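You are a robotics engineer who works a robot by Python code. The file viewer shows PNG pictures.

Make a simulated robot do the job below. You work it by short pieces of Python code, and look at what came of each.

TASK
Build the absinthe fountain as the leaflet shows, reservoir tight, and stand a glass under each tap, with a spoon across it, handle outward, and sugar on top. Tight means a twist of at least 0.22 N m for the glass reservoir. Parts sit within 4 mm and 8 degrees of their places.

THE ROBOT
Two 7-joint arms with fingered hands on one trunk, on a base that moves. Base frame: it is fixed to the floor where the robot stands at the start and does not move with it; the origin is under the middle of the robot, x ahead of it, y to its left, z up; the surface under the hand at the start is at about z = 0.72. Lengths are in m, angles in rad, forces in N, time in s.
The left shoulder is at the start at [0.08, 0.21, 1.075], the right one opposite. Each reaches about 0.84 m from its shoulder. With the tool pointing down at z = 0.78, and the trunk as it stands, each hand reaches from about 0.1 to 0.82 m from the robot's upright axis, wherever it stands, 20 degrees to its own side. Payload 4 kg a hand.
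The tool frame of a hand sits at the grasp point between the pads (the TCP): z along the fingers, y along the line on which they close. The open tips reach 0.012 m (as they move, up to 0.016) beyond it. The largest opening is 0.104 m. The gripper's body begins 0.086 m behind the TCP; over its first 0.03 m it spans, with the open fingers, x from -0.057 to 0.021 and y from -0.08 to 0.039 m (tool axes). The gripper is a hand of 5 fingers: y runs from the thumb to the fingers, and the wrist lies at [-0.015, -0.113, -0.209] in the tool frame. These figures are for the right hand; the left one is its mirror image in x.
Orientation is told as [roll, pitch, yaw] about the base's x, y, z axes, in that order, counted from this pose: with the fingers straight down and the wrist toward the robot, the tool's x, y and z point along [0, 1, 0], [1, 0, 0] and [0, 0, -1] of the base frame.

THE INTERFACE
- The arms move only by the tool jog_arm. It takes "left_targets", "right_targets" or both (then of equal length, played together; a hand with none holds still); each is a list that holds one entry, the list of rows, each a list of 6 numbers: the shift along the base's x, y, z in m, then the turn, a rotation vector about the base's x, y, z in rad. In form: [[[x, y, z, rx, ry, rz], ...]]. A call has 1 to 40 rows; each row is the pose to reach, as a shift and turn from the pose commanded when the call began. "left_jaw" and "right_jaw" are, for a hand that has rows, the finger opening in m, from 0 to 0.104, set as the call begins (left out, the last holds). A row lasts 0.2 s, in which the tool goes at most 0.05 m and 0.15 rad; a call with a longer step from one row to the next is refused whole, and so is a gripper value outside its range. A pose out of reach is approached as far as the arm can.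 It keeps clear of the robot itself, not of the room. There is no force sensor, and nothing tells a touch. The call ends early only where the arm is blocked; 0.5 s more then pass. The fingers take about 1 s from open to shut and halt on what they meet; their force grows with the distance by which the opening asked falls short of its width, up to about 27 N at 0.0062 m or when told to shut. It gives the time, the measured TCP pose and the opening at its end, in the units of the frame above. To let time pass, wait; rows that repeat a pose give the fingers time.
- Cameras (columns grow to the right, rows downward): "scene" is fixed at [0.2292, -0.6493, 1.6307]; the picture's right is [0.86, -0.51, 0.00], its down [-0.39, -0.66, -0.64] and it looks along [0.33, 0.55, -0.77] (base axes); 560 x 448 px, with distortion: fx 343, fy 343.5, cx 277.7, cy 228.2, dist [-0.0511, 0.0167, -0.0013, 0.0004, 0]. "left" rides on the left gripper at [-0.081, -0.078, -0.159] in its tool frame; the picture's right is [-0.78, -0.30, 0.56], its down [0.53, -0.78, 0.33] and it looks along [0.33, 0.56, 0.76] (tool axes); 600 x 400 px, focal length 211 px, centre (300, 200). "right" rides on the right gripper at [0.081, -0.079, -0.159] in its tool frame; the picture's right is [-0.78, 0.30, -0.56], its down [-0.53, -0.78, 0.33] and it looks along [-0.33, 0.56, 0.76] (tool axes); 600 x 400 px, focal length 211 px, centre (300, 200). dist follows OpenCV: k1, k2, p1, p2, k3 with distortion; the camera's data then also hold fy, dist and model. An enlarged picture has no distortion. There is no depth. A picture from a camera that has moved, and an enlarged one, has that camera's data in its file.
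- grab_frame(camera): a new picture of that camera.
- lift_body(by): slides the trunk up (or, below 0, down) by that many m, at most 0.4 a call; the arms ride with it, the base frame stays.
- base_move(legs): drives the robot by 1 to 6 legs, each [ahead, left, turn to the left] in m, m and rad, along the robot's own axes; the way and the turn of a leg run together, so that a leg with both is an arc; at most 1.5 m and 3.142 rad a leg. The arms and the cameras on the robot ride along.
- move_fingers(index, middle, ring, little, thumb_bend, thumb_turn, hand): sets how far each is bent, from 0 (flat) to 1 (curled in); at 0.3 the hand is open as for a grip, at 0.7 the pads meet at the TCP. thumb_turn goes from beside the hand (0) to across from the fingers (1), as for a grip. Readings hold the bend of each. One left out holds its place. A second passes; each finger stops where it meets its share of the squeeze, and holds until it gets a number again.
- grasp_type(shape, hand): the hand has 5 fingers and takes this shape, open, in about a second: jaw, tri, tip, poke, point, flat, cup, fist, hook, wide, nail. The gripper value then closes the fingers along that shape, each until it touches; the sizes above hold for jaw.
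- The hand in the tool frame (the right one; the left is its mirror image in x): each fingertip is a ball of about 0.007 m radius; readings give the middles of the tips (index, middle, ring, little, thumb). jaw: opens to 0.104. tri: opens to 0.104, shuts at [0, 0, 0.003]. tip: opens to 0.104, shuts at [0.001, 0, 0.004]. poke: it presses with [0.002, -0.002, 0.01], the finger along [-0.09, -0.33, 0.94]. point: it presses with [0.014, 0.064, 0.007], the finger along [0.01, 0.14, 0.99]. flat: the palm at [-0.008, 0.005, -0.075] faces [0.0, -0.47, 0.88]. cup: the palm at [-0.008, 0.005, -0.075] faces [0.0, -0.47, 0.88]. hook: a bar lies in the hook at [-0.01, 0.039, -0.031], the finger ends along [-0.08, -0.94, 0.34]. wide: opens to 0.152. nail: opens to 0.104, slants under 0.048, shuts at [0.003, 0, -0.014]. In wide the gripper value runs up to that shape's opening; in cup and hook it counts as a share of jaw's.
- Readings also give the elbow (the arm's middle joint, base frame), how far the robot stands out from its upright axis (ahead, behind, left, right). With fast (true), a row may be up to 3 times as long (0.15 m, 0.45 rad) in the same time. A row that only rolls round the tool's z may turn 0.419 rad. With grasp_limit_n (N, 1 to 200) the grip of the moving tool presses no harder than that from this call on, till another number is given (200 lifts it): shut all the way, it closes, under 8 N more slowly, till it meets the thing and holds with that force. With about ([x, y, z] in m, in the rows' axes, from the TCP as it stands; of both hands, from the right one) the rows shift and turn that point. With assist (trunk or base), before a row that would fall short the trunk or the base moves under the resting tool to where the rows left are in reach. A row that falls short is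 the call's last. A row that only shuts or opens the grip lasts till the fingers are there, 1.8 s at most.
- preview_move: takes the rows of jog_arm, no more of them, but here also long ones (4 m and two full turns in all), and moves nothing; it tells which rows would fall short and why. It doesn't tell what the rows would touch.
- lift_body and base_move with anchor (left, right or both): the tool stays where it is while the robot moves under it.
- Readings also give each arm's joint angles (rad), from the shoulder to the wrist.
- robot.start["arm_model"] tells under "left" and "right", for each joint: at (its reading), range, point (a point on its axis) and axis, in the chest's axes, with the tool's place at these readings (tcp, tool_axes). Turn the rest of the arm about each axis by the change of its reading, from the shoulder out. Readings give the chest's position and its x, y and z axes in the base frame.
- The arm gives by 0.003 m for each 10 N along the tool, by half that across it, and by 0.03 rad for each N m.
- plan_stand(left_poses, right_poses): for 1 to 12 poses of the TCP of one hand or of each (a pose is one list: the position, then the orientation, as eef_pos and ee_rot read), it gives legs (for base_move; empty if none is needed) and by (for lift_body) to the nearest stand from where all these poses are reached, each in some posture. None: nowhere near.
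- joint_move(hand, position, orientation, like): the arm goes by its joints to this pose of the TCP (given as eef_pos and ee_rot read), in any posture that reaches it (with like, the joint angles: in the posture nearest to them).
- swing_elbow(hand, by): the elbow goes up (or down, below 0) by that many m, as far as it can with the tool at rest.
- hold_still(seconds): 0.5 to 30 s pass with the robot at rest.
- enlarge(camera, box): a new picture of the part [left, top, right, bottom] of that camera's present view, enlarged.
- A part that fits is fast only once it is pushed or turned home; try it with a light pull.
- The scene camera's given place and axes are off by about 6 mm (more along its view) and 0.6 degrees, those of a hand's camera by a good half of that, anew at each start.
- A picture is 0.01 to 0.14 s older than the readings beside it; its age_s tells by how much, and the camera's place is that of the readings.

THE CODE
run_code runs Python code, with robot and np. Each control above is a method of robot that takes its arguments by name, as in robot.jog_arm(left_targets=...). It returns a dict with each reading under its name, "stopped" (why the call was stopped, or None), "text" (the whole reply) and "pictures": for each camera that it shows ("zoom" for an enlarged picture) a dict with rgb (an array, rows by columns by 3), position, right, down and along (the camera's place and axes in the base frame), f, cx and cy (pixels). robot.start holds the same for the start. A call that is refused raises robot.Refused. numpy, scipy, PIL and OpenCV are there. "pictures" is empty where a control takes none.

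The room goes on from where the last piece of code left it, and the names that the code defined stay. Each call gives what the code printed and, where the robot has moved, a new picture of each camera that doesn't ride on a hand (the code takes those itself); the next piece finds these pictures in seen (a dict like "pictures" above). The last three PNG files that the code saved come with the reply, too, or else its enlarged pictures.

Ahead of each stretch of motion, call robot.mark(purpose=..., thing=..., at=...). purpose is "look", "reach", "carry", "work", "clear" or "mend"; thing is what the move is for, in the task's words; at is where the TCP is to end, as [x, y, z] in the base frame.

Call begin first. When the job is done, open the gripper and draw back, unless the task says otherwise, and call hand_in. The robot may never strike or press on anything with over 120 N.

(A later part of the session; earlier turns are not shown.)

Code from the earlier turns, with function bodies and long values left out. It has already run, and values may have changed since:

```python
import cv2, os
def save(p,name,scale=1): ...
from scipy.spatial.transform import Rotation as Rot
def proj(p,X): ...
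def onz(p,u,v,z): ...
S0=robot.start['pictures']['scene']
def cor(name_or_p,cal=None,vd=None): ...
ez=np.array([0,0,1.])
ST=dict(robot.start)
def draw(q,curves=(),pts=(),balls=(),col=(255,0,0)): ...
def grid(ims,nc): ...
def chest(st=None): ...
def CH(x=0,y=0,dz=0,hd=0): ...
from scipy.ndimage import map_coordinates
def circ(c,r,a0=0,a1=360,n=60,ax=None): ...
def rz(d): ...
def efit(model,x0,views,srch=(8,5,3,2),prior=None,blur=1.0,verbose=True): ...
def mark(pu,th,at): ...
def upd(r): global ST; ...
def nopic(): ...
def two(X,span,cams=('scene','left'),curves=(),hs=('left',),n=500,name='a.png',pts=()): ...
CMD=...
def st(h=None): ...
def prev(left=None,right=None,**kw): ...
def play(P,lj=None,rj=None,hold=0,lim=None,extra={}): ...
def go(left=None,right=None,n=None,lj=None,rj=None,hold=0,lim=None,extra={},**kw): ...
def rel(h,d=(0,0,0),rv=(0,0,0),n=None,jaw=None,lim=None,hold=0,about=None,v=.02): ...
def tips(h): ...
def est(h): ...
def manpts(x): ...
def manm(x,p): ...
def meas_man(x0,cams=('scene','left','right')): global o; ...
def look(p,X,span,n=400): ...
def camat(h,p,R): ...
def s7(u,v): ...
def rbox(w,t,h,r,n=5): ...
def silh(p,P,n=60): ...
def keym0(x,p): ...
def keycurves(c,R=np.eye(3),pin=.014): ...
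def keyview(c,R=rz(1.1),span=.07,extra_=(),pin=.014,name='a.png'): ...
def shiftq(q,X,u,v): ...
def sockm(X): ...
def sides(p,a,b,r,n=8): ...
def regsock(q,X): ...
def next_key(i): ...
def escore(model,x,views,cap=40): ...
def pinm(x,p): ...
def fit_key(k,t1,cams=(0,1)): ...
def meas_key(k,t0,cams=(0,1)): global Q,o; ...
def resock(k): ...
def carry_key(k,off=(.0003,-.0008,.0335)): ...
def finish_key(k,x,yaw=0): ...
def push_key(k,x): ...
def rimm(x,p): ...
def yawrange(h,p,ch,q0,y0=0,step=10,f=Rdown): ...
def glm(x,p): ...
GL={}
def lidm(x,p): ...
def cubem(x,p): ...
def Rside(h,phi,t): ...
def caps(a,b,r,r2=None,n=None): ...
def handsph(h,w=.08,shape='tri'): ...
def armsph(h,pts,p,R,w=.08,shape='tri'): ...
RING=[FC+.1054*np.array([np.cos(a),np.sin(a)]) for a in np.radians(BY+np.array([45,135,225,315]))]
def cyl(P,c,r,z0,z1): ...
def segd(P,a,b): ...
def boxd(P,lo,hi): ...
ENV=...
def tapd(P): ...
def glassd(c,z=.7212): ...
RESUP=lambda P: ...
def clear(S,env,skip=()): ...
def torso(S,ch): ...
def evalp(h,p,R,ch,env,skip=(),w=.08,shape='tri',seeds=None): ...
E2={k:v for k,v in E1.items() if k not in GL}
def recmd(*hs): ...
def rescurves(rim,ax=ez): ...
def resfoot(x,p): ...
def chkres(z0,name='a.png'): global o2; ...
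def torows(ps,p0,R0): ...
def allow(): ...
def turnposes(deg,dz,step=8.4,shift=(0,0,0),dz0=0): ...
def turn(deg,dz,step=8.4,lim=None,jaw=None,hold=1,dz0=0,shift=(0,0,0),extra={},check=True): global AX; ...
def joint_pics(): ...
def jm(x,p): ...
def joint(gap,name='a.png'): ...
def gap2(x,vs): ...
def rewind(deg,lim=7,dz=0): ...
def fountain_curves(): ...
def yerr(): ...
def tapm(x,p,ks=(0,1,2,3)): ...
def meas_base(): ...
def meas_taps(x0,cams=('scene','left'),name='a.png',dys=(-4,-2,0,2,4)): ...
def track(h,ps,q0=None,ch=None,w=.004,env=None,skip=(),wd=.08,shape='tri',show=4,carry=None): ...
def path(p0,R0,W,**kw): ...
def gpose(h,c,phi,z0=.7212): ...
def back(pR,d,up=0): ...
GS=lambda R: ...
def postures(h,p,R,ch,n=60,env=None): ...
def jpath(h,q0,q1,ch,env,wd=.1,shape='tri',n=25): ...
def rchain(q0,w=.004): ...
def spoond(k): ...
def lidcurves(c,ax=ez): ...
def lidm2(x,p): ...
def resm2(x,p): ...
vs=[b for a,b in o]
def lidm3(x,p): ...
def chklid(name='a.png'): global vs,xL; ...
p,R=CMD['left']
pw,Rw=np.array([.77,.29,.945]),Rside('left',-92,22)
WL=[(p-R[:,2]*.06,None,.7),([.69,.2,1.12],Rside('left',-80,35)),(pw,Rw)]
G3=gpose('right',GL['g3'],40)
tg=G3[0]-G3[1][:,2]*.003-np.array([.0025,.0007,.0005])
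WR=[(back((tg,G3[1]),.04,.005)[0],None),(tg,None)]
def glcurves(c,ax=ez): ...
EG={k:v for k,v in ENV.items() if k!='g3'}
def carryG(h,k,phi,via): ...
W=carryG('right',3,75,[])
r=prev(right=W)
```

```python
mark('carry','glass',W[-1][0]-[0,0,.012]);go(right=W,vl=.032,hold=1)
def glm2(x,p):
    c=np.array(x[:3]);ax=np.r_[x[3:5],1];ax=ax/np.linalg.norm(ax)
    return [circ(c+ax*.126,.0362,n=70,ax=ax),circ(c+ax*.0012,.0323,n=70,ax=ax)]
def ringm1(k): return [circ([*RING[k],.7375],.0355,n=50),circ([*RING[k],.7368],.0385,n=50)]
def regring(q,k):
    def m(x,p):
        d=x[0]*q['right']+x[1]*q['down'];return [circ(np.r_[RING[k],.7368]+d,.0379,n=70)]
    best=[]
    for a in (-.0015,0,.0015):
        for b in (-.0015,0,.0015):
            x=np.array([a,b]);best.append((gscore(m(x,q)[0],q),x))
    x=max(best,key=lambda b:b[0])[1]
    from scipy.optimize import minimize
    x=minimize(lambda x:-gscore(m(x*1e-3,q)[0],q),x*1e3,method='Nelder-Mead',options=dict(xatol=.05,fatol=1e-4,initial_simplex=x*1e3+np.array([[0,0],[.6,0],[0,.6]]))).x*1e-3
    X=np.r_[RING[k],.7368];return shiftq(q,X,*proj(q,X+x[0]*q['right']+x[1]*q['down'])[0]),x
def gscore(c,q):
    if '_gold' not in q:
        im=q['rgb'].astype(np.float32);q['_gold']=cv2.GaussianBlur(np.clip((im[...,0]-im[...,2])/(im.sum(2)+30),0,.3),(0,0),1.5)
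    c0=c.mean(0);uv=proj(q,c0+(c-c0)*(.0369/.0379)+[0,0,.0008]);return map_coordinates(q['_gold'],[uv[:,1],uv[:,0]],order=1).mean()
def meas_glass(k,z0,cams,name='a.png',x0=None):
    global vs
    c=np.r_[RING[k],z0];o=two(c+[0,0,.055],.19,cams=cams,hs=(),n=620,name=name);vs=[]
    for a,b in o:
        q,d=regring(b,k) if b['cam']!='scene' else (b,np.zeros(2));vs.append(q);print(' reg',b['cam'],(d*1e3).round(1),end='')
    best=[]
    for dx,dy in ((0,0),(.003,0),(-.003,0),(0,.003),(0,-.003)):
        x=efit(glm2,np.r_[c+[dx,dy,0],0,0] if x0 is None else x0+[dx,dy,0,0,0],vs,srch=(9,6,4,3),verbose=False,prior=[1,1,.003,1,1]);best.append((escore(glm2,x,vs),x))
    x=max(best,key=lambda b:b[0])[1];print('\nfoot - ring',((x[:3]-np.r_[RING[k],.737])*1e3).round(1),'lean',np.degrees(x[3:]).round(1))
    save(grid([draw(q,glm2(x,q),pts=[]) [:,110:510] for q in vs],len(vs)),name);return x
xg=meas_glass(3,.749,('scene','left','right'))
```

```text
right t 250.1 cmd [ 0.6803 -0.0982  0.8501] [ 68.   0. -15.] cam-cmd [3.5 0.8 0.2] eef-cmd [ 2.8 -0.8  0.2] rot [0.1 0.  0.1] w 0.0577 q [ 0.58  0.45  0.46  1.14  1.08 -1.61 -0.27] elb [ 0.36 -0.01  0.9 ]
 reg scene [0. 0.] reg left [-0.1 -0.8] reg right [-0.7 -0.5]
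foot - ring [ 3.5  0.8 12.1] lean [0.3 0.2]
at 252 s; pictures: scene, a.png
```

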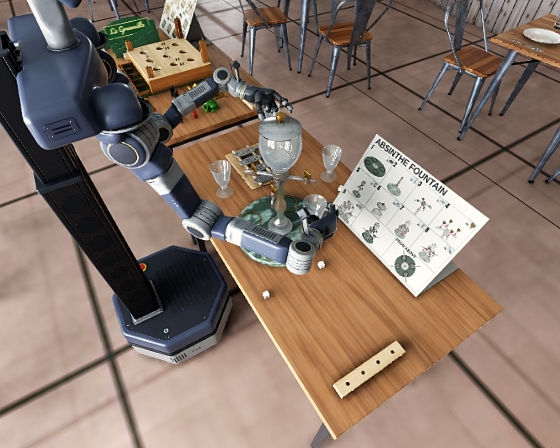

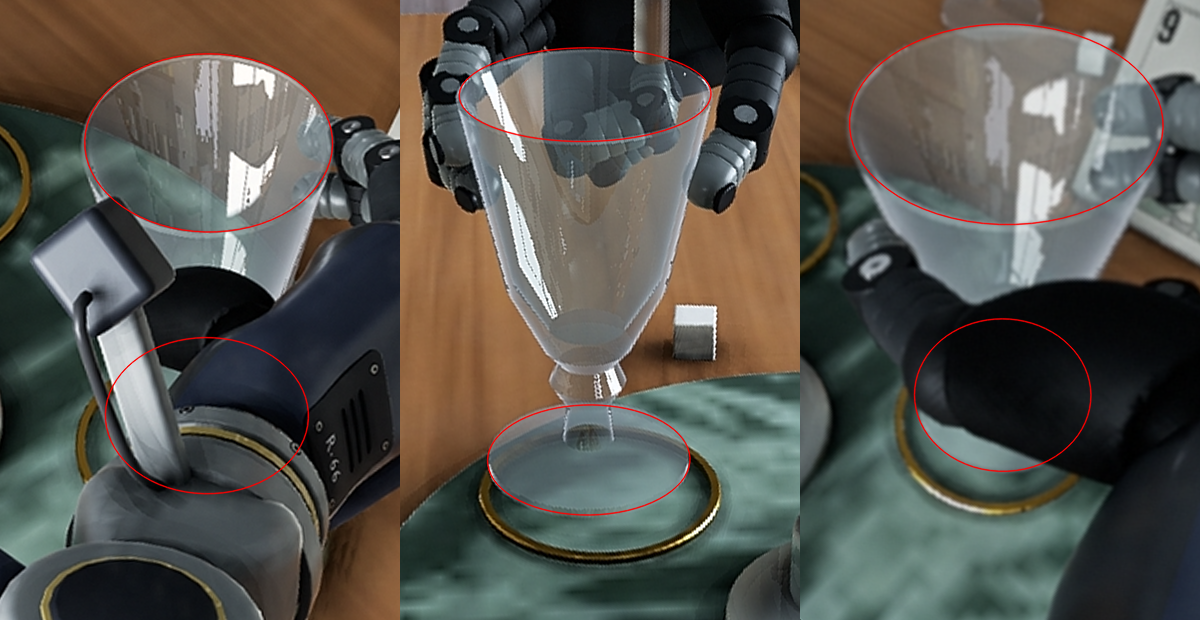

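```python
def setdown(h,k,x,over=.0006,level=True):
    p,R=CMD[h];c=x[:3];Qr=Rot.from_rotvec([x[4],-x[3],0] if level and np.hypot(*x[3:5])>.012 else [0,0,0]).as_matrix()
    p1=c+Qr@(p-c)+np.r_[RING[k]-c[:2],0];dz=.737-c[2]-over
    play({h:[(p1+[0,0,dz*f],Qr@R) for f in (.2,.5,.8,1)]},hold=1)
setdown('right',3,xg)
xg=meas_glass(3,.737,('scene','left','right'))
```

```text
right t 255.3 cmd [ 0.6768 -0.099   0.8374] [ 68.   0. -15.] cam-cmd [ 1.4  0.  -0.1] eef-cmd [ 1.4 -2.1 -0.2] rot [0.  0.1 0.1] w 0.0573 q [ 0.59  0.44  0.46  1.11  1.08 -1.61 -0.31] elb [ 0.35 -0.01  0.9 ]
 reg scene [0. 0.] reg left [-0.1 -0.8] reg right [-2.   0.5]
foot - ring [ 0.  -1.6 -1.3] lean [0.3 0.8]
at 258 s; pictures: scene, a.png
```

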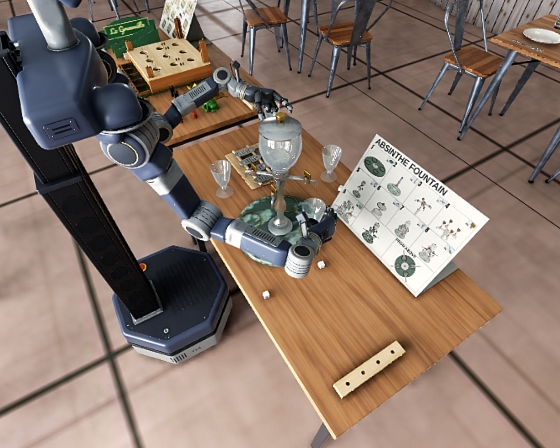

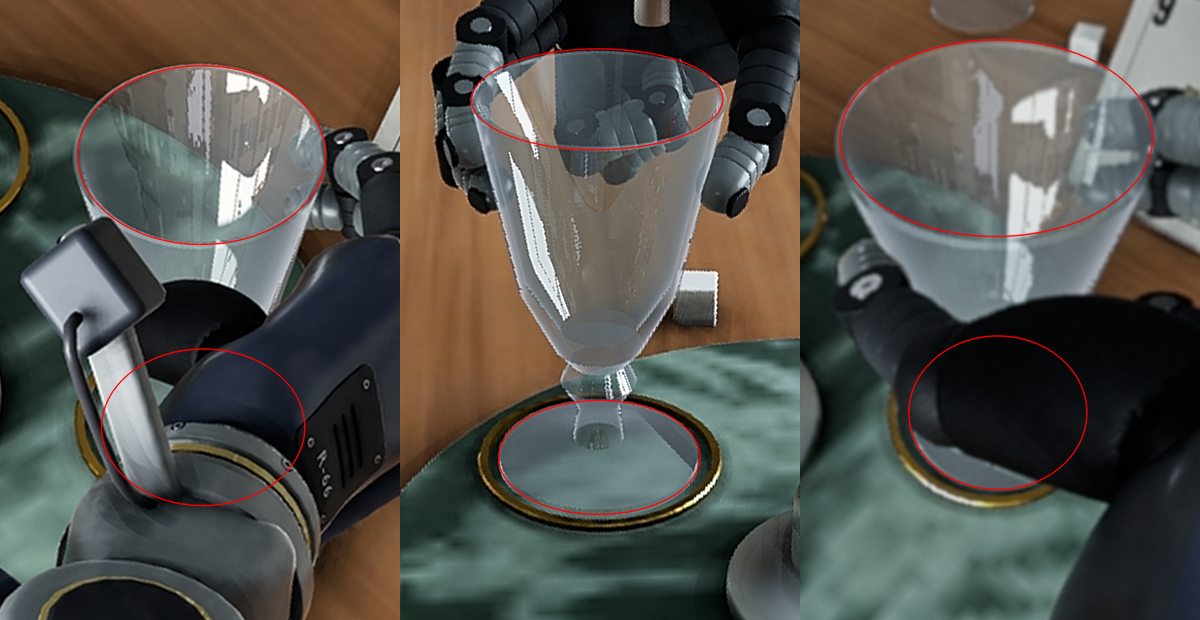

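```python
mark('clear','glass',back(CMD['right'],.08)[0])
rel('right',[0,0,0],n=1,jaw=.1,hold=2)
EG['G3']=glassd(RING[3],.737)
for phi,t in ((85,22),(70,22),(90,35)):
    TG=t;G4=gpose('right',GL['g4'],phi);tg=G4[0]-G4[1][:,2]*.003;pre4=back((tg,G4[1]),.06,.01)
    W=[back(CMD['right'],.085,.012),([.54,-.2,.865],Rside('right',70,TG)),([.455,-.09,.86],Rside('right',75,TG)),([.46,.08,.85],G4[1]),pre4]
    track('right',path(*CMD['right'],W),env=EG,wd=.1,skip=('table','G3','g4'),show=5);r=prev(right=W)
TG=22;nopic()
```

```text
right t 259.5 cmd [ 0.6768 -0.099   0.8374] [ 68.   0. -15.] cam-cmd [ 1.4 -0.1  0.1] eef-cmd [ 1.6 -2.   0.1] rot [0.  0.1 0.1] w 0.1011 q [ 0.59  0.44  0.46  1.11  1.08 -1.61 -0.31] elb [ 0.35 -0.01  0.9 ]
  right err 0.037 arm (0.059, 'taps', 0) hand (0.039, 'column', 0) torso -0.073 lim 0.0 q [ 0.98 -0.55 -0.27  1.91  1.14 -1.47 -0.41] elb [[0.34, -0.05, 0.91], [0.26, 0.02, 0.88], [0.23, 0.13, 0.9], [0.16, 0.19, 0.94]]
18 rows: right hand would fall short: row 14, 15, 16, 17, 18 (row 14: joint 3, 6 at its end (1 is at the shoulder); short by 0.022 m and 0.017 rad; another posture of the arm reaches the last pose; with assist the robot looks for a place from which the rows are in reach)
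  right err 0.008 arm (0.059, 'taps', 0) hand (0.039, 'column', 0) torso -0.11 lim 0.0 q [ 0.89 -0.82 -0.15  2.    1.26 -1.19 -0.54] elb [[0.34, -0.05, 0.91], [0.26, 0.02, 0.88], [0.18, 0.16, 0.91], [0.11, 0.22, 0.99]]
18 rows: right hand would fall short: row 13, 14, 15, 16, 17, 18 (row 13: joint 3, 6 at its end (1 is at the shoulder); short by 0.021 m and 0.017 rad; another posture of the arm reaches the last pose; with assist the robot looks for a place from which the rows are in reach)
  right err 0.022 arm (0.042, 'taps', 17) hand (0.034, 'taps', 14) torso -0.049 lim 0.0 q [ 0.85 -0.49 -0.31  2.03  0.94 -1.41 -0.33] elb [[0.34, -0.05, 0.91], [0.27, 0.03, 0.88], [0.22, 0.13, 0.9], [0.15, 0.16, 0.92]]
18 rows: every row is in reach
at 263 s; pictures: scene, n.png
```

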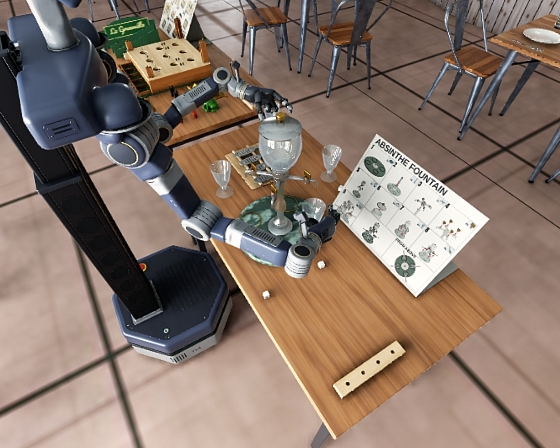

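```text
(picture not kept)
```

```python
r0=back(CMD['right'],.10,.012)
q=track('right',path(*CMD['right'],[r0]),env=EG,wd=.1,skip=('table','G3'))
for dx,dy in ((-.14,0),(-.16,-.06),(-.18,-.1)):
    print(dx,dy);ch=CH(.18+dx,.254+dy,.107);p1=r0[0]+[dx,dy,0]
    G4=gpose('right',GL['g4'],70);tg=G4[0]-G4[1][:,2]*.003;pre4=back((tg,G4[1]),.06,.01)
    W=[([.44,-.08,.86],Rside('right',70,TG)),([.46,.09,.85],G4[1]),pre4,(tg,None)]
    q2=track('right',path(p1,r0[1],W),q,ch,env=EG,wd=.1,skip=('table','G3','g4'),show=5)
    NR=gpose('right',RING[2],50,.737)
    W=[(tg+[0,0,.04],None),([.46,.12,.862],None),([.445,-.08,.862],NR[1]),back(NR,.045,.022),(NR[0]+[0,0,.012],None)]
    q3=track('right',path(tg,G4[1],W),q2,ch,env=EG,wd=.07,skip=('table','g4','base'),show=5,carry=GS(G4[1]))
    track('left',[CMD['left']]*3,None,ch,env=EG)
print(onz(cor(dict(S0,cam='scene')),148,314,.27))
nopic()
```

```text
right err 0.000 arm (0.058, 'taps', 0) hand (0.037, 'column', 0) torso 0.162 lim 0.27 q [ 0.87  0.67  0.4   0.82  0.99 -1.74 -0.43] elb [[0.36, -0.03, 0.91], [0.37, -0.05, 0.92], [0.37, -0.08, 0.93]]
-0.14 0
  right err 0.000 arm (0.085, 'g4', 13) hand (0.062, 'taps', 9) torso 0.026 lim 0.26 q [ 0.26 -0.2  -0.37  1.68  0.98 -0.48  0.19] elb [[0.15, 0.03, 0.88], [0.07, 0.08, 0.89], [0.02, 0.08, 0.9], [0.04, 0.06, 0.89]]
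  right err 0.000 arm (0.089, 'g4', 0) hand (0.041, 'taps', 12) torso 0.014 lim 0.65 q [ 0.51  0.06  0.35  1.55  1.18 -1.09 -0.03] elb [[0.01, 0.08, 0.9], [0.02, 0.1, 0.9], [0.07, 0.08, 0.89], [0.12, 0.05, 0.88]]
  left err 0.000 arm (0.144, 'g1', 0) hand (0.108, 'g1', 0) torso 0.185 lim 0.44 q [ 0.06  1.02 -0.02  0.48  1.27 -0.98 -0.11] elb [[0.36, 0.48, 1.01], [0.36, 0.48, 1.01], [0.36, 0.48, 1.01]]
-0.16 -0.06
  right err 0.000 arm (0.085, 'g4', 14) hand (0.062, 'taps', 10) torso 0.034 lim 0.27 q [ 0.21 -0.07 -0.57  1.57  0.56 -0.3   0.7 ] elb [[0.14, -0.03, 0.88], [0.02, 0.02, 0.89], [-0.0, 0.01, 0.9], [0.06, -0.02, 0.88]]
  right err 0.000 arm (0.089, 'g4', 0) hand (0.041, 'taps', 12) torso 0.017 lim 0.64 q [ 0.4  -0.03  0.23  1.63  1.14 -0.88  0.08] elb [[0.0, 0.0, 0.9], [-0.02, 0.03, 0.91], [0.01, 0.03, 0.9], [0.08, -0.0, 0.88]]
  left err 0.000 arm (0.144, 'g1', 0) hand (0.108, 'g1', 0) torso 0.219 lim 0.02 q [ 0.16  1.25  0.04  0.06  1.33 -1.04 -0.37] elb [[0.37, 0.45, 1.07], [0.37, 0.45, 1.07], [0.37, 0.45, 1.07]]
-0.18 -0.1
  right err 0.000 arm (0.085, 'g4', 15) hand (0.062, 'taps', 11) torso 0.041 lim 0.28 q [ 0.04  0.07 -0.58  1.46  0.04 -0.25  1.33] elb [[0.12, -0.08, 0.89], [0.01, -0.03, 0.89], [-0.0, -0.05, 0.89], [0.08, -0.07, 0.88]]
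  right err 0.000 arm (0.089, 'g4', 0) hand (0.041, 'taps', 12) torso 0.028 lim 0.65 q [ 0.32 -0.04  0.15  1.64  1.06 -0.73  0.18] elb [[0.01, -0.05, 0.89], [-0.03, -0.03, 0.9], [-0.02, -0.02, 0.9], [0.05, -0.04, 0.88]]
  left err 0.027 arm (0.163, 'g1', 0) hand (0.108, 'g1', 0) torso 0.226 lim 0.0 q [ 0.21  1.27  0.05  0.03  1.31 -1.04 -0.38] elb [[0.35, 0.42, 1.07], [0.35, 0.42, 1.07], [0.35, 0.42, 1.07]]
[0.0606 0.1756 0.27  ]
at 263 s; pictures: n.png
```

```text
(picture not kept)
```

```python
go(right=[r0],vl=.03)
mark('reach','glass',[*GL['g4'][:2],.821])
upd(robot.base_move(legs=[[-.14,0,0]],anchor='left'));print(ST['robot x, y, heading'],ST['chest position'])
CMD['right']=(CMD['right'][0]+[-.14,0,0],CMD['right'][1]);st()
BIAS={'left':[-.001,-.0006,.002],'right':[-.002,.0008,0]};recmd()
G4=gpose('right',GL['g4'],70);tg=G4[0]-G4[1][:,2]*.003+BIAS['right'];pre4=back((tg,G4[1]),.06,.01)
W=[([.44,-.08,.86],Rside('right',70,TG)),([.46,.09,.85],G4[1]),pre4]
track('right',path(*CMD['right'],W),env=EG,wd=.1,skip=('table','G3'),show=5);r=prev(right=W)
xg=meas_glass(3,.737,('scene','left'))
```

```text
right t 266.3 cmd [ 0.6509 -0.1956  0.8494] [ 68.   0. -15.] cam-cmd [2.  0.6 0.8] eef-cmd [ 1.3 -2.2  0.5] rot [0.1 0.  0.2] w 0.1011 q [ 0.86  0.68  0.45  0.8   0.96 -1.75 -0.44] elb [ 0.38 -0.08  0.93]
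[0.0393, 0.2541, 0.005] [0.0411, 0.2552, 1.1806]
left t 270.3 cmd [0.77  0.29  0.945] [-68.   0.  -2.] cam-cmd [ 2.8 -0.6 -3.3] eef-cmd [ 2.1  0.4 -1.7] rot [-0.1  0.2  0.1] w 0.0965 q [ 0.06  1.02 -0.04  0.5   1.28 -0.98 -0.1 ] elb [0.36 0.48 1.  ]
right t 270.3 cmd [ 0.5109 -0.1956  0.8494] [ 68.   0. -15.] cam-cmd [ 0.4 -1.   0.5] eef-cmd [ 0.7 -1.3  1. ] rot [0.1 0.1 0.2] w 0.1011 q [ 0.86  0.68  0.45  0.81  0.96 -1.75 -0.44] elb [ 0.24 -0.08  0.94]
  right err 0.000 arm (0.109, 'table', 11) hand (0.035, 'g4', 11) torso 0.03 lim 0.24 q [ 0.25 -0.28 -0.14  1.78  1.13 -0.69  0.03] elb [[0.18, -0.0, 0.89], [0.09, 0.07, 0.88], [0.02, 0.08, 0.9], [0.02, 0.07, 0.9]]
12 rows: every row is in reach
 reg scene [0. 0.] reg left [ 0.3 -1. ]
foot - ring [ 0.4  0.  -1.7] lean [0.3 0.3]
at 272 s; pictures: scene, a.png
```

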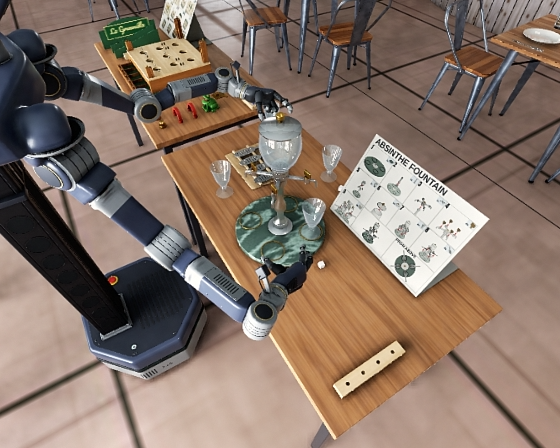

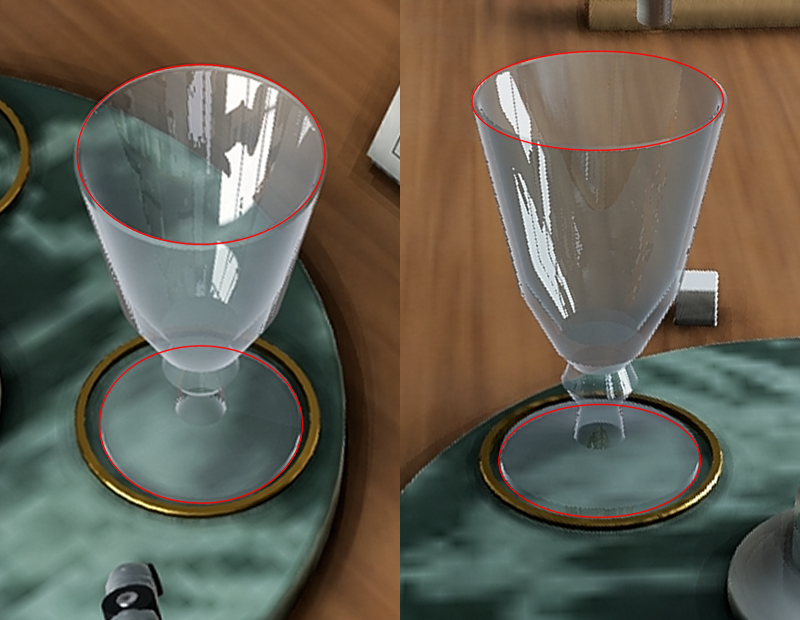

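```python
st()
print(CMD['right'][0], CMD['left'][0])
print('G4',G4,'tg',tg[0],'pre4',pre4[0])
for w in W: print(np.round(w[0],4), None if w[1] is None else np.round(w[1],2).tolist(), w[2:] )
import inspect
```

```text
left t 270.3 cmd [0.7715 0.2893 0.9445] [-68.1   0.2  -1.9] cam-cmd [ 1.4  0.1 -2.8] eef-cmd [ 0.6  1.1 -1.2] rot [0. 0. 0.] w 0.0965 q [ 0.06  1.02 -0.04  0.5   1.28 -0.98 -0.1 ] elb [0.36 0.48 1.  ]
right t 270.3 cmd [ 0.5095 -0.1959  0.8502] [ 68.1   0.1 -14.8] cam-cmd [ 1.9 -0.6 -0.2] eef-cmd [ 2.1 -1.   0.2] rot [0. 0. 0.] w 0.1011 q [ 0.86  0.68  0.45  0.81  0.96 -1.75 -0.44] elb [ 0.24 -0.08  0.94]
[ 0.5095 -0.1959  0.8502] [0.7715 0.2893 0.9445]
G4 (array([0.5156, 0.2377, 0.8212]), array([[ 0.1281,  0.9397,  0.3171],
       [ 0.352 , -0.342 ,  0.8713],
       [ 0.9272, -0.    , -0.3746]])) tg 0.5126573890676585 pre4 [0.4921 0.1795 0.8323]
[ 0.44 -0.08  0.86] [[0.13, 0.94, 0.32], [0.35, -0.34, 0.87], [0.93, -0.0, -0.37]] ()
[0.46 0.09 0.85] [[0.13, 0.94, 0.32], [0.35, -0.34, 0.87], [0.93, -0.0, -0.37]] ()
[0.4921 0.1795 0.8323] [[0.13, 0.94, 0.32], [0.35, -0.34, 0.87], [0.93, -0.0, -0.37]] ()
at 272 s; pictures: none, as the robot has not moved
```

```python
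print(tg)
mark('reach','glass',tg)
go(right=W)
st()
vs=two(np.r_[G4[0][:2],.80],.2,cams=('scene','right','left'),hs=('right',))
```

```text
[0.5127 0.2359 0.8223]
right t 275.5 cmd [0.4921 0.1795 0.8323] [ 68.   0. -20.] cam-cmd [ 2.4  2.1 -0.9] eef-cmd [3.  0.9 1.3] rot [-0.1 -0.1 -0. ] w 0.1011 q [ 0.22 -0.28 -0.11  1.78  1.14 -0.68  0.04] elb [0.02 0.07 0.9 ]
left t 275.5 cmd [0.7715 0.2893 0.9445] [-68.1   0.2  -1.9] cam-cmd [ 0.6  1.2 -1.9] eef-cmd [ 0.8  1.9 -1.4] rot [ 0.1 -0.   0.1] w 0.0965 q [ 0.06  1.02 -0.04  0.5   1.28 -0.98 -0.1 ] elb [0.36 0.48 1.  ]
right t 275.5 cmd [0.4921 0.1795 0.8323] [ 68.   0. -20.] cam-cmd [ 2.4  2.1 -0.9] eef-cmd [3.  0.9 1.3] rot [-0.1 -0.1 -0. ] w 0.1011 q [ 0.22 -0.28 -0.11  1.78  1.14 -0.68  0.04] elb [0.02 0.07 0.9 ]
at 278 s; pictures: scene, a.png
```

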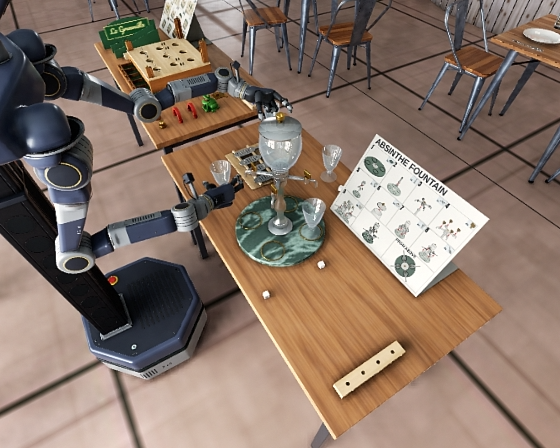

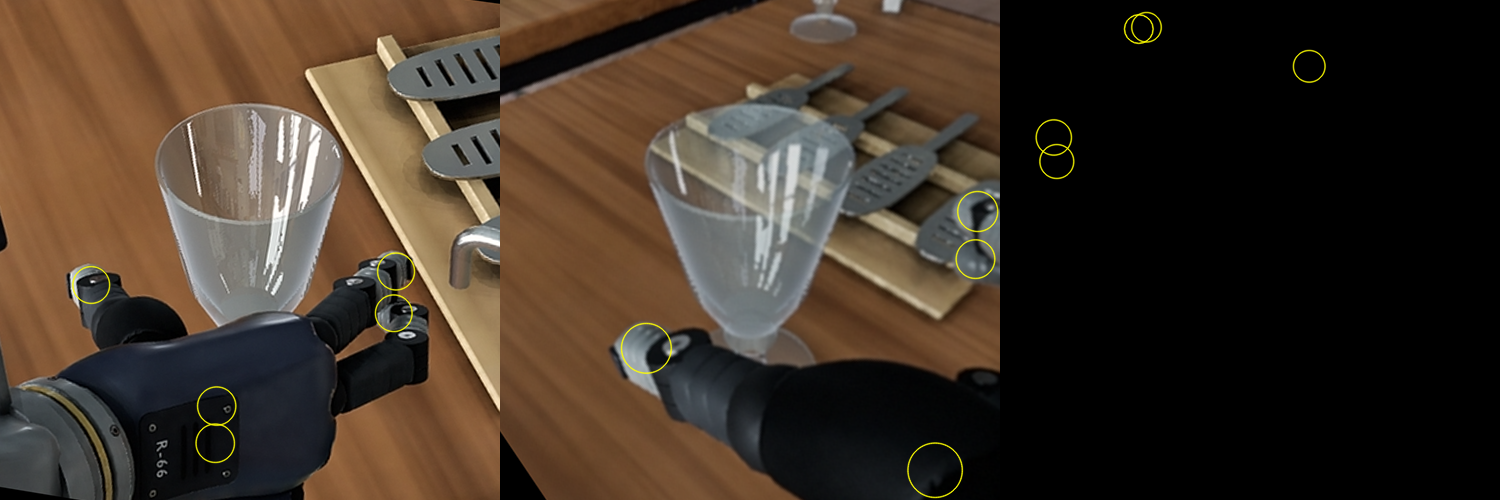

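```python
def fit_glass(c,cams,z0=.7212,name='a.png'):
    o=two(np.r_[c[:2],z0+.06],.19,cams=cams,hs=(),n=620,name=name);vv=[b for a,b in o]
    m=lambda x,p: glm2(np.r_[x[0],x[1],z0,0,0],p)
    for q in vv:
        x=efit(m,c[:2],[q],srch=(9,6,4,3),verbose=False);print(q['cam'],x.round(4))
    x=efit(m,c[:2],vv,srch=(9,6,4,3),verbose=False);print('all',x.round(4))
    save(grid([draw(q,m(x,q),pts=[])[:,110:510] for q in vv],len(vv)),name);return x
xg=fit_glass(G4[0],('scene','right'))
```

```text
scene [0.5148 0.2368]
right [0.5143 0.2361]
all [0.5146 0.2365]
at 280 s; pictures: a.png
```

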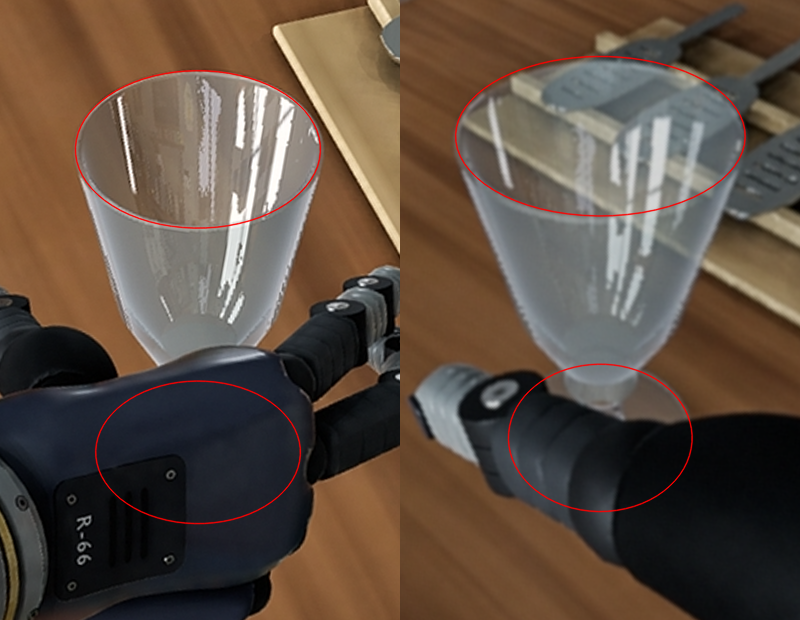

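```python
tg=np.array([.5117,.234,.8223])
go(right=[(tg,G4[1],.6)])
st()
vs=two(np.r_[G4[0][:2],.80],.2,cams=('scene','right'),hs=('right',))
print(tips('right').round(4))
```

```text
right t 283.9 cmd [0.5117 0.234  0.8223] [ 68.   0. -20.] cam-cmd [3.1 2.3 0.2] eef-cmd [3.  0.2 0.7] rot [-0.1 -0.1  0.1] w 0.1011 q [ 0.16 -0.21 -0.27  1.7   0.99 -0.48  0.2 ] elb [0.04 0.05 0.89]
left t 283.9 cmd [0.7715 0.2893 0.9445] [-68.1   0.2  -1.9] cam-cmd [ 0.6  1.3 -2. ] eef-cmd [ 0.7  2.  -1.4] rot [ 0.1 -0.   0.1] w 0.0965 q [ 0.06  1.02 -0.04  0.5   1.28 -0.98 -0.1 ] elb [0.36 0.48 1.  ]
right t 283.9 cmd [0.5117 0.234  0.8223] [ 68.   0. -20.] cam-cmd [3.1 2.3 0.2] eef-cmd [3.  0.2 0.7] rot [-0.1 -0.1  0.1] w 0.1011 q [ 0.16 -0.21 -0.27  1.7   0.99 -0.48  0.2 ] elb [0.04 0.05 0.89]
[[0.5708 0.2213 0.8294]
 [0.5687 0.2165 0.8127]
 [0.4873 0.1814 0.8204]
 [0.4833 0.1708 0.8126]
 [0.4609 0.2568 0.8225]]
at 285 s; pictures: scene, a.png
```

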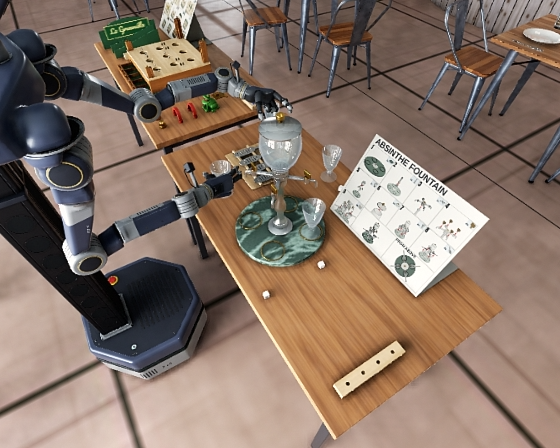

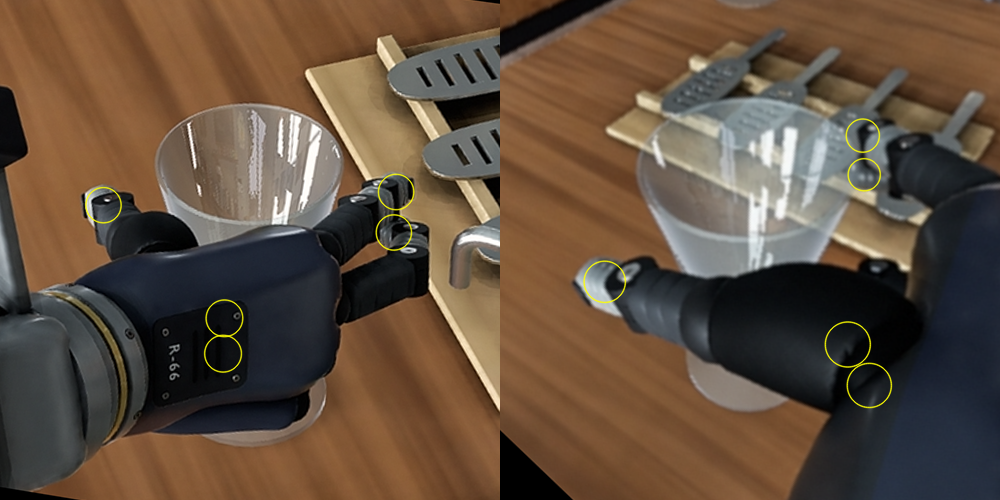

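```python
rel('right',n=1,jaw=0.0,hold=2,lim=9)
st();print(tips('right').round(4))
vs=two(np.r_[G4[0][:2],.80],.2,cams=('scene','right'),hs=('right',))
NR=gpose('right',RING[2],50,.737);NRp=NR[0]-NR[1][:,2]*.003-np.array([.002,-.0008,0])
Wc=[(tg+[0,0,.04],None,.5),(np.array([.46,.12,.862]),None),(np.array([.445,-.08,.862]),NR[1]),(back((NRp,NR[1]),.045,.022)[0],NR[1]),(NRp+[0,0,.012],None,.6)]
print(NRp,[w[0].round(3) for w in Wc])
prev(right=Wc)
```

```text
right t 290.1 cmd [0.5117 0.234  0.8223] [ 68.   0. -20.] cam-cmd [3.1 2.4 0.2] eef-cmd [2.4 1.9 0.4] rot [-0.1 -0.1  0.1] w 0.0596 q [ 0.16 -0.21 -0.28  1.7   0.99 -0.47  0.2 ] elb [0.04 0.05 0.89]
left t 290.1 cmd [0.7715 0.2893 0.9445] [-68.1   0.2  -1.9] cam-cmd [ 0.6  1.4 -2. ] eef-cmd [ 0.7  2.1 -1.5] rot [ 0.1 -0.   0.1] w 0.0965 q [ 0.06  1.02 -0.04  0.5   1.28 -0.98 -0.1 ] elb [0.36 0.48 1.  ]
right t 290.1 cmd [0.5117 0.234  0.8223] [ 68.   0. -20.] cam-cmd [3.1 2.4 0.2] eef-cmd [2.4 1.9 0.4] rot [-0.1 -0.1  0.1] w 0.0596 q [ 0.16 -0.21 -0.28  1.7   0.99 -0.47  0.2 ] elb [0.04 0.05 0.89]
[[0.553  0.2292 0.8288]
 [0.5475 0.2239 0.8134]
 [0.4858 0.1771 0.822 ]
 [0.4827 0.1689 0.8144]
 [0.4806 0.2513 0.821 ]]
[ 0.5282 -0.0999  0.8381] [array([0.512, 0.234, 0.862]), array([0.46 , 0.12 , 0.862]), array([ 0.445, -0.08 ,  0.862]), array([ 0.499, -0.134,  0.86 ]), array([ 0.528, -0.1  ,  0.85 ])]
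16 rows: every row is in reach
at 292 s; pictures: scene, a.png
```

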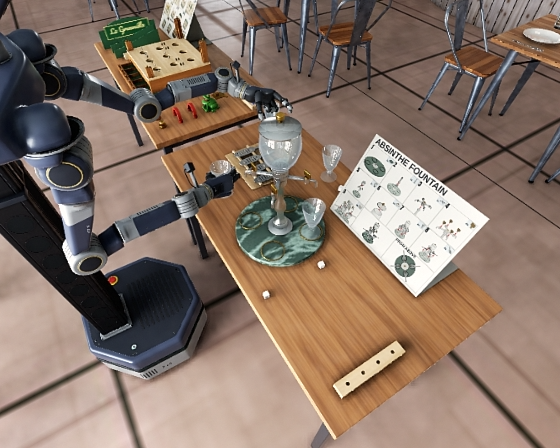

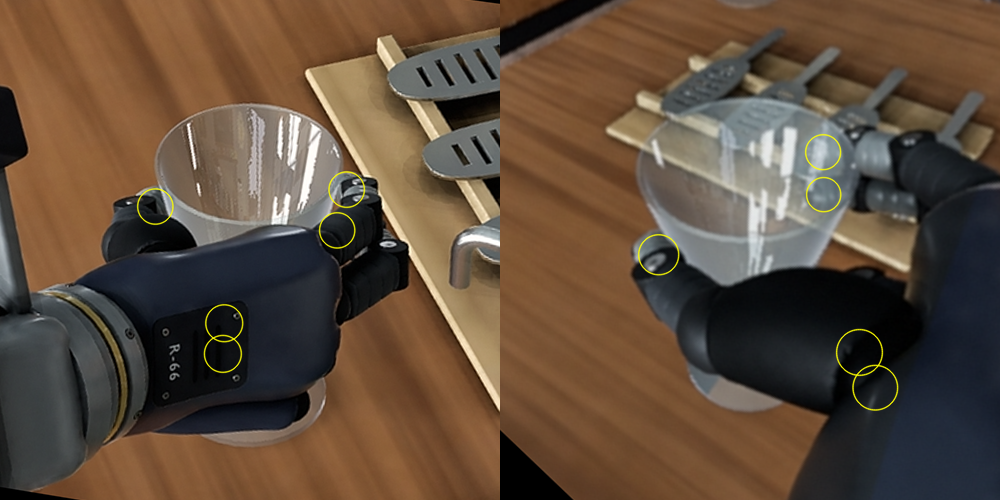

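```python
mark('carry','glass',NRp)
go(right=Wc)
st()
x=meas_glass(2,.749,('scene','left','right'))
```

```text
right t 296.2 cmd [ 0.5282 -0.0999  0.8501] [ 68.   0. -40.] cam-cmd [ 3.5  1.6 -0.5] eef-cmd [ 2.1 -1.2  0.2] rot [-0.1  0.2 -0. ] w 0.0588 q [ 0.43  0.07  0.46  1.56  1.17 -1.12 -0.02] elb [0.13 0.05 0.88]
left t 296.2 cmd [0.7715 0.2893 0.9445] [-68.1   0.2  -1.9] cam-cmd [ 0.8  1.3 -1.6] eef-cmd [ 0.9  1.4 -1.7] rot [ 0.1 -0.   0.1] w 0.0965 q [ 0.06  1.01 -0.04  0.5   1.28 -0.98 -0.09] elb [0.36 0.48 1.  ]
right t 296.2 cmd [ 0.5282 -0.0999  0.8501] [ 68.   0. -40.] cam-cmd [ 3.5  1.6 -0.5] eef-cmd [ 2.1 -1.2  0.2] rot [-0.1  0.2 -0. ] w 0.0588 q [ 0.43  0.07  0.46  1.56  1.17 -1.12 -0.02] elb [0.13 0.05 0.88]
 reg scene [0. 0.] reg left [-1.4 -0.8] reg right [-1.8 -1. ]
foot - ring [-0.1  1.2  9.4] lean [0.5 0.2]
at 298 s; pictures: scene, a.png
```

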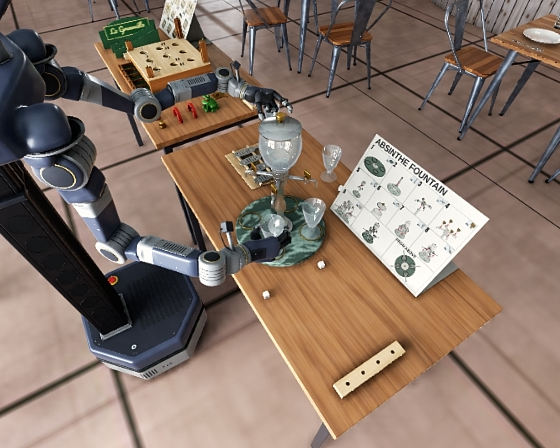

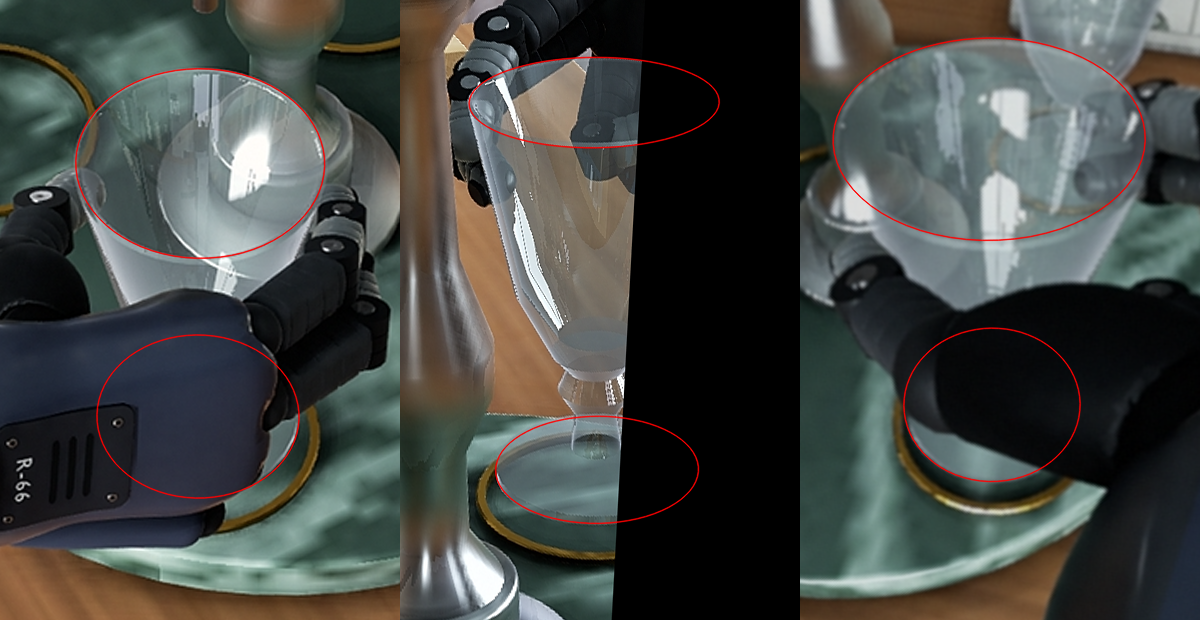

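```python
x[2]=.7472  # a little conservative on the measured height
setdown('right',2,x,over=.0008)
st()
x2=meas_glass(2,.737,('scene','left','right'))
```

```text
right t 301.3 cmd [ 0.5283 -0.101   0.8391] [ 68.   0. -40.] cam-cmd [ 4.7  0.5 -0.3] eef-cmd [ 3.3 -0.8  0.6] rot [-0.2  0.3 -0.1] w 0.0588 q [ 0.43  0.07  0.46  1.53  1.19 -1.11 -0.06] elb [0.13 0.05 0.88]
left t 301.3 cmd [0.7715 0.2893 0.9445] [-68.1   0.2  -1.9] cam-cmd [ 0.9  1.4 -1.6] eef-cmd [ 1.   1.4 -1.6] rot [ 0.1 -0.   0.1] w 0.0965 q [ 0.06  1.01 -0.04  0.5   1.28 -0.98 -0.1 ] elb [0.36 0.48 1.  ]
right t 301.3 cmd [ 0.5283 -0.101   0.8391] [ 68.   0. -40.] cam-cmd [ 4.7  0.5 -0.3] eef-cmd [ 3.3 -0.8  0.6] rot [-0.2  0.3 -0.1] w 0.0588 q [ 0.43  0.07  0.46  1.53  1.19 -1.11 -0.06] elb [0.13 0.05 0.88]
 reg scene [0. 0.] reg left [-1.  -0.6] reg right [-0.4 -0.8]
foot - ring [ 1.  -0.7 -1.2] lean [0.6 0.4]
at 303 s; pictures: scene, a.png
```

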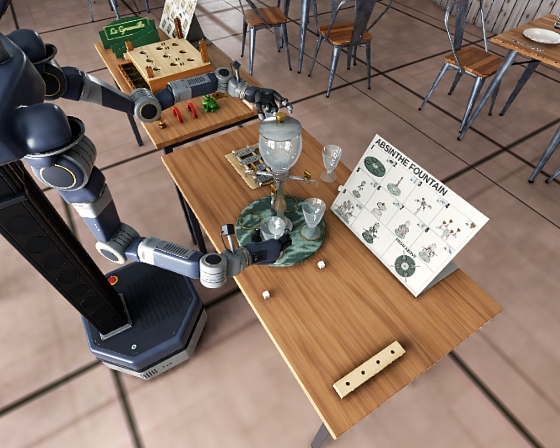

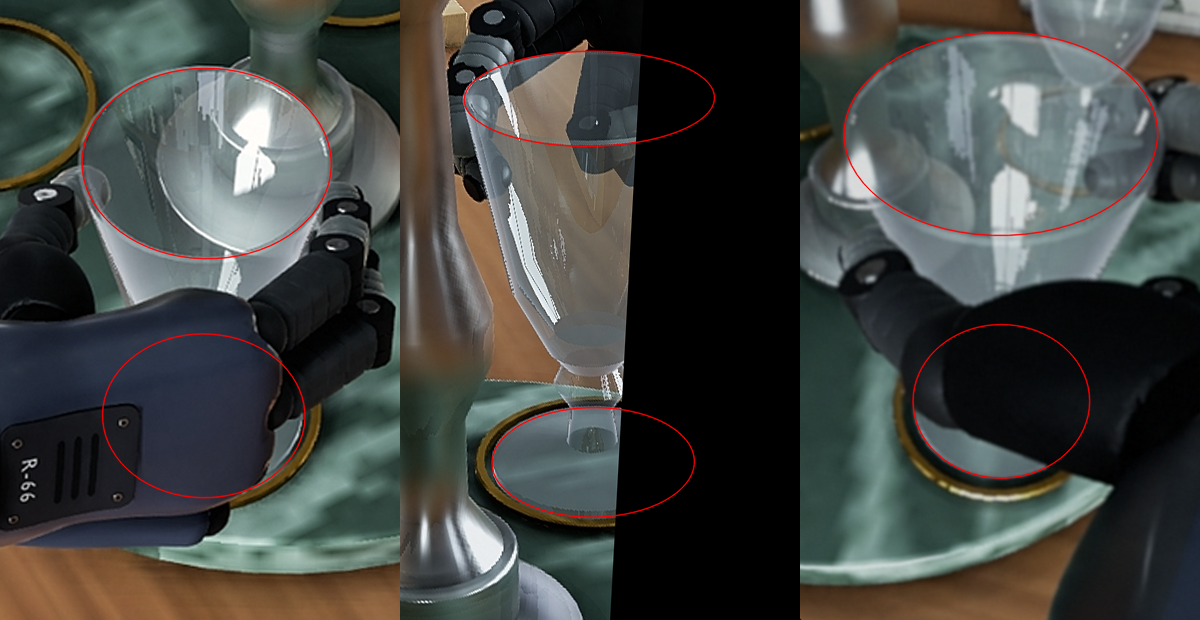

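```python
EG={k:v for k,v in EG.items() if k!='g4'};EG['G2']=E2['G2']
print(chest())
cp,cR=chest()
DX,DZ=.146,-.065
ch2=(cp+[DX,0,DZ],cR)
ql=np.array(ST['left_joint angles']);qr=np.array(ST['right_joint angles'])
pl,Rl=CMD['left'];pr,Rr=CMD['right']
# right retreat at the present stand
for park in [((.44,-.20,.90),50),((.42,-.20,.93),55),((.40,-.21,.95),60)]:
    Wr=[(back((pr,Rr),.06,.005)[0],None),(np.array(park[0]),Rside('right',park[1],22))]
    q=track('right',path(pr,Rr,Wr),qr,env=EG,wd=.1,skip=('G2',))
    # ride along
    for f in (.5,1):
        c=(cp+[DX*f,0,DZ*f],cR);track('right',[(np.array(park[0])+[DX*f,0,DZ*f],Wr[-1][1])],q,c,env=EG,wd=.1,show=2)
print('left')
for f in (.5,1):
    c=(cp+[DX*f,0,DZ*f],cR);q=track('left',[(pl+[DX*f,0,DZ*f],Rl)],ql,c,env=EG,wd=.1,show=2)
p1=pl+[DX,0,DZ]
for phi in (-50,-60,-70):
    print('phi',phi)
    G=gpose('left',(.902,.1092),phi);t2=G[0]-G[1][:,2]*.003
    Wl=[(back((t2,G[1]),.065,-.01)[0],G[1]),(t2,None)]
    q2=track('left',path(p1,Rl,Wl),q,ch2,env=EG,wd=.1,skip=('g2',))
    for ph2 in (-70,-80,-90):
        T=gpose('left',RING[0],ph2,.737);t0=T[0]-T[1][:,2]*.003
        Wl=[(t2+[0,0,.04],None,.5),(back((t0,T[1]),.06,.01)[0]+[.02,0,0],T[1]),(t0+[0,0,.012],None,.6),(t0,None)]
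        q3=track('left',path(t2,G[1],Wl),q2,ch2,env={k:v for k,v in EG.items() if k!='g2'},wd=.06,carry=GS*[-1,1,1,1] if 'GS' in globals() else None,skip=('base',))
print(GS.round(3))
```

```text
(array([0.0434, 0.255 , 1.1798]), array([[ 1.    ,  0.0002,  0.0029],
       [-0.0002,  1.    , -0.0006],
       [-0.0029,  0.0006,  1.    ]]))
  right err 0.000 arm (0.097, 'G2', 0) hand (0.069, 'base', 0) torso 0.075 lim 0.36 q [ 0.76  0.28  0.62  1.54  1.11 -1.64 -0.05] elb [[0.14, 0.05, 0.88], [0.16, 0.03, 0.88], [0.18, 0.01, 0.89]]
  right err 0.000 arm (0.135, 'table', 0) hand (0.041, 'G2', 0) torso 0.138 lim 0.37 q [ 0.77  0.28  0.61  1.54  1.11 -1.64 -0.05] elb [[0.25, 0.01, 0.85]]
  right err 0.000 arm (0.063, 'table', 0) hand (0.018, 'G2', 0) torso 0.138 lim 0.37 q [ 0.77  0.28  0.61  1.54  1.11 -1.64 -0.05] elb [[0.32, 0.01, 0.82]]
  right err 0.000 arm (0.096, 'G2', 0) hand (0.069, 'base', 0) torso 0.075 lim 0.19 q [ 0.85  0.36  0.6   1.56  1.11 -1.82 -0.02] elb [[0.15, 0.04, 0.88], [0.18, 0.01, 0.89], [0.19, -0.02, 0.89]]
  right err 0.000 arm (0.131, 'table', 0) hand (0.068, 'G2', 0) torso 0.162 lim 0.19 q [ 0.86  0.36  0.58  1.56  1.12 -1.82 -0.01] elb [[0.26, -0.02, 0.86]]
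  right err 0.000 arm (0.063, 'table', 0) hand (0.021, 'G2', 0) torso 0.162 lim 0.19 q [ 0.86  0.36  0.58  1.56  1.12 -1.82 -0.01] elb [[0.33, -0.02, 0.83]]
  right err 0.000 arm (0.098, 'G2', 0) hand (0.07, 'base', 0) torso 0.075 lim 0.03 q [ 0.95  0.46  0.56  1.5   1.12 -1.97 -0.02] elb [[0.16, 0.03, 0.88], [0.19, -0.01, 0.89], [0.2, -0.05, 0.9]]
  right err 0.000 arm (0.134, 'table', 0) hand (0.101, 'G2', 0) torso 0.178 lim 0.04 q [ 0.97  0.46  0.53  1.5   1.13 -1.96 -0.01] elb [[0.27, -0.05, 0.87]]
  right err 0.000 arm (0.069, 'table', 0) hand (0.045, 'G2', 0) torso 0.178 lim 0.04 q [ 0.97  0.46  0.53  1.5   1.13 -1.96 -0.01] elb [[0.34, -0.05, 0.84]]
left
  left err 0.000 arm (0.077, 'g1', 0) hand (0.068, 'g1', 0) torso 0.184 lim 0.47 q [ 0.06  1.01 -0.04  0.51  1.27 -0.98 -0.09] elb [[0.44, 0.48, 0.97]]
  left err 0.000 arm (0.03, 'g1', 0) hand (0.031, 'g1', 0) torso 0.184 lim 0.47 q [ 0.06  1.01 -0.04  0.51  1.27 -0.98 -0.09] elb [[0.51, 0.48, 0.94]]
phi -50
  left err 0.000 arm (0.029, 'g1', 0) hand (0.032, 'g1', 0) torso 0.076 lim 0.56 q [-0.84  0.86  0.73  0.71 -1.32 -0.26  2.17] elb [[0.43, 0.45, 0.86], [0.37, 0.36, 0.86], [0.4, 0.29, 0.91]]
Traceback (most recent call last):
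  File "code126", line 28, in <module>
    q3=track('left',path(t2,G[1],Wl),q2,ch2,env={k:v for k,v in EG.items() if k!='g2'},wd=.06,carry=GS*[-1,1,1,1] if 'GS' in globals() else None,skip=('base',))
                                                                                                    ~~^~~~~~~~~~~
TypeError: can't multiply sequence by non-int of type 'function'
at 303 s; pictures: none, as the robot has not moved
```

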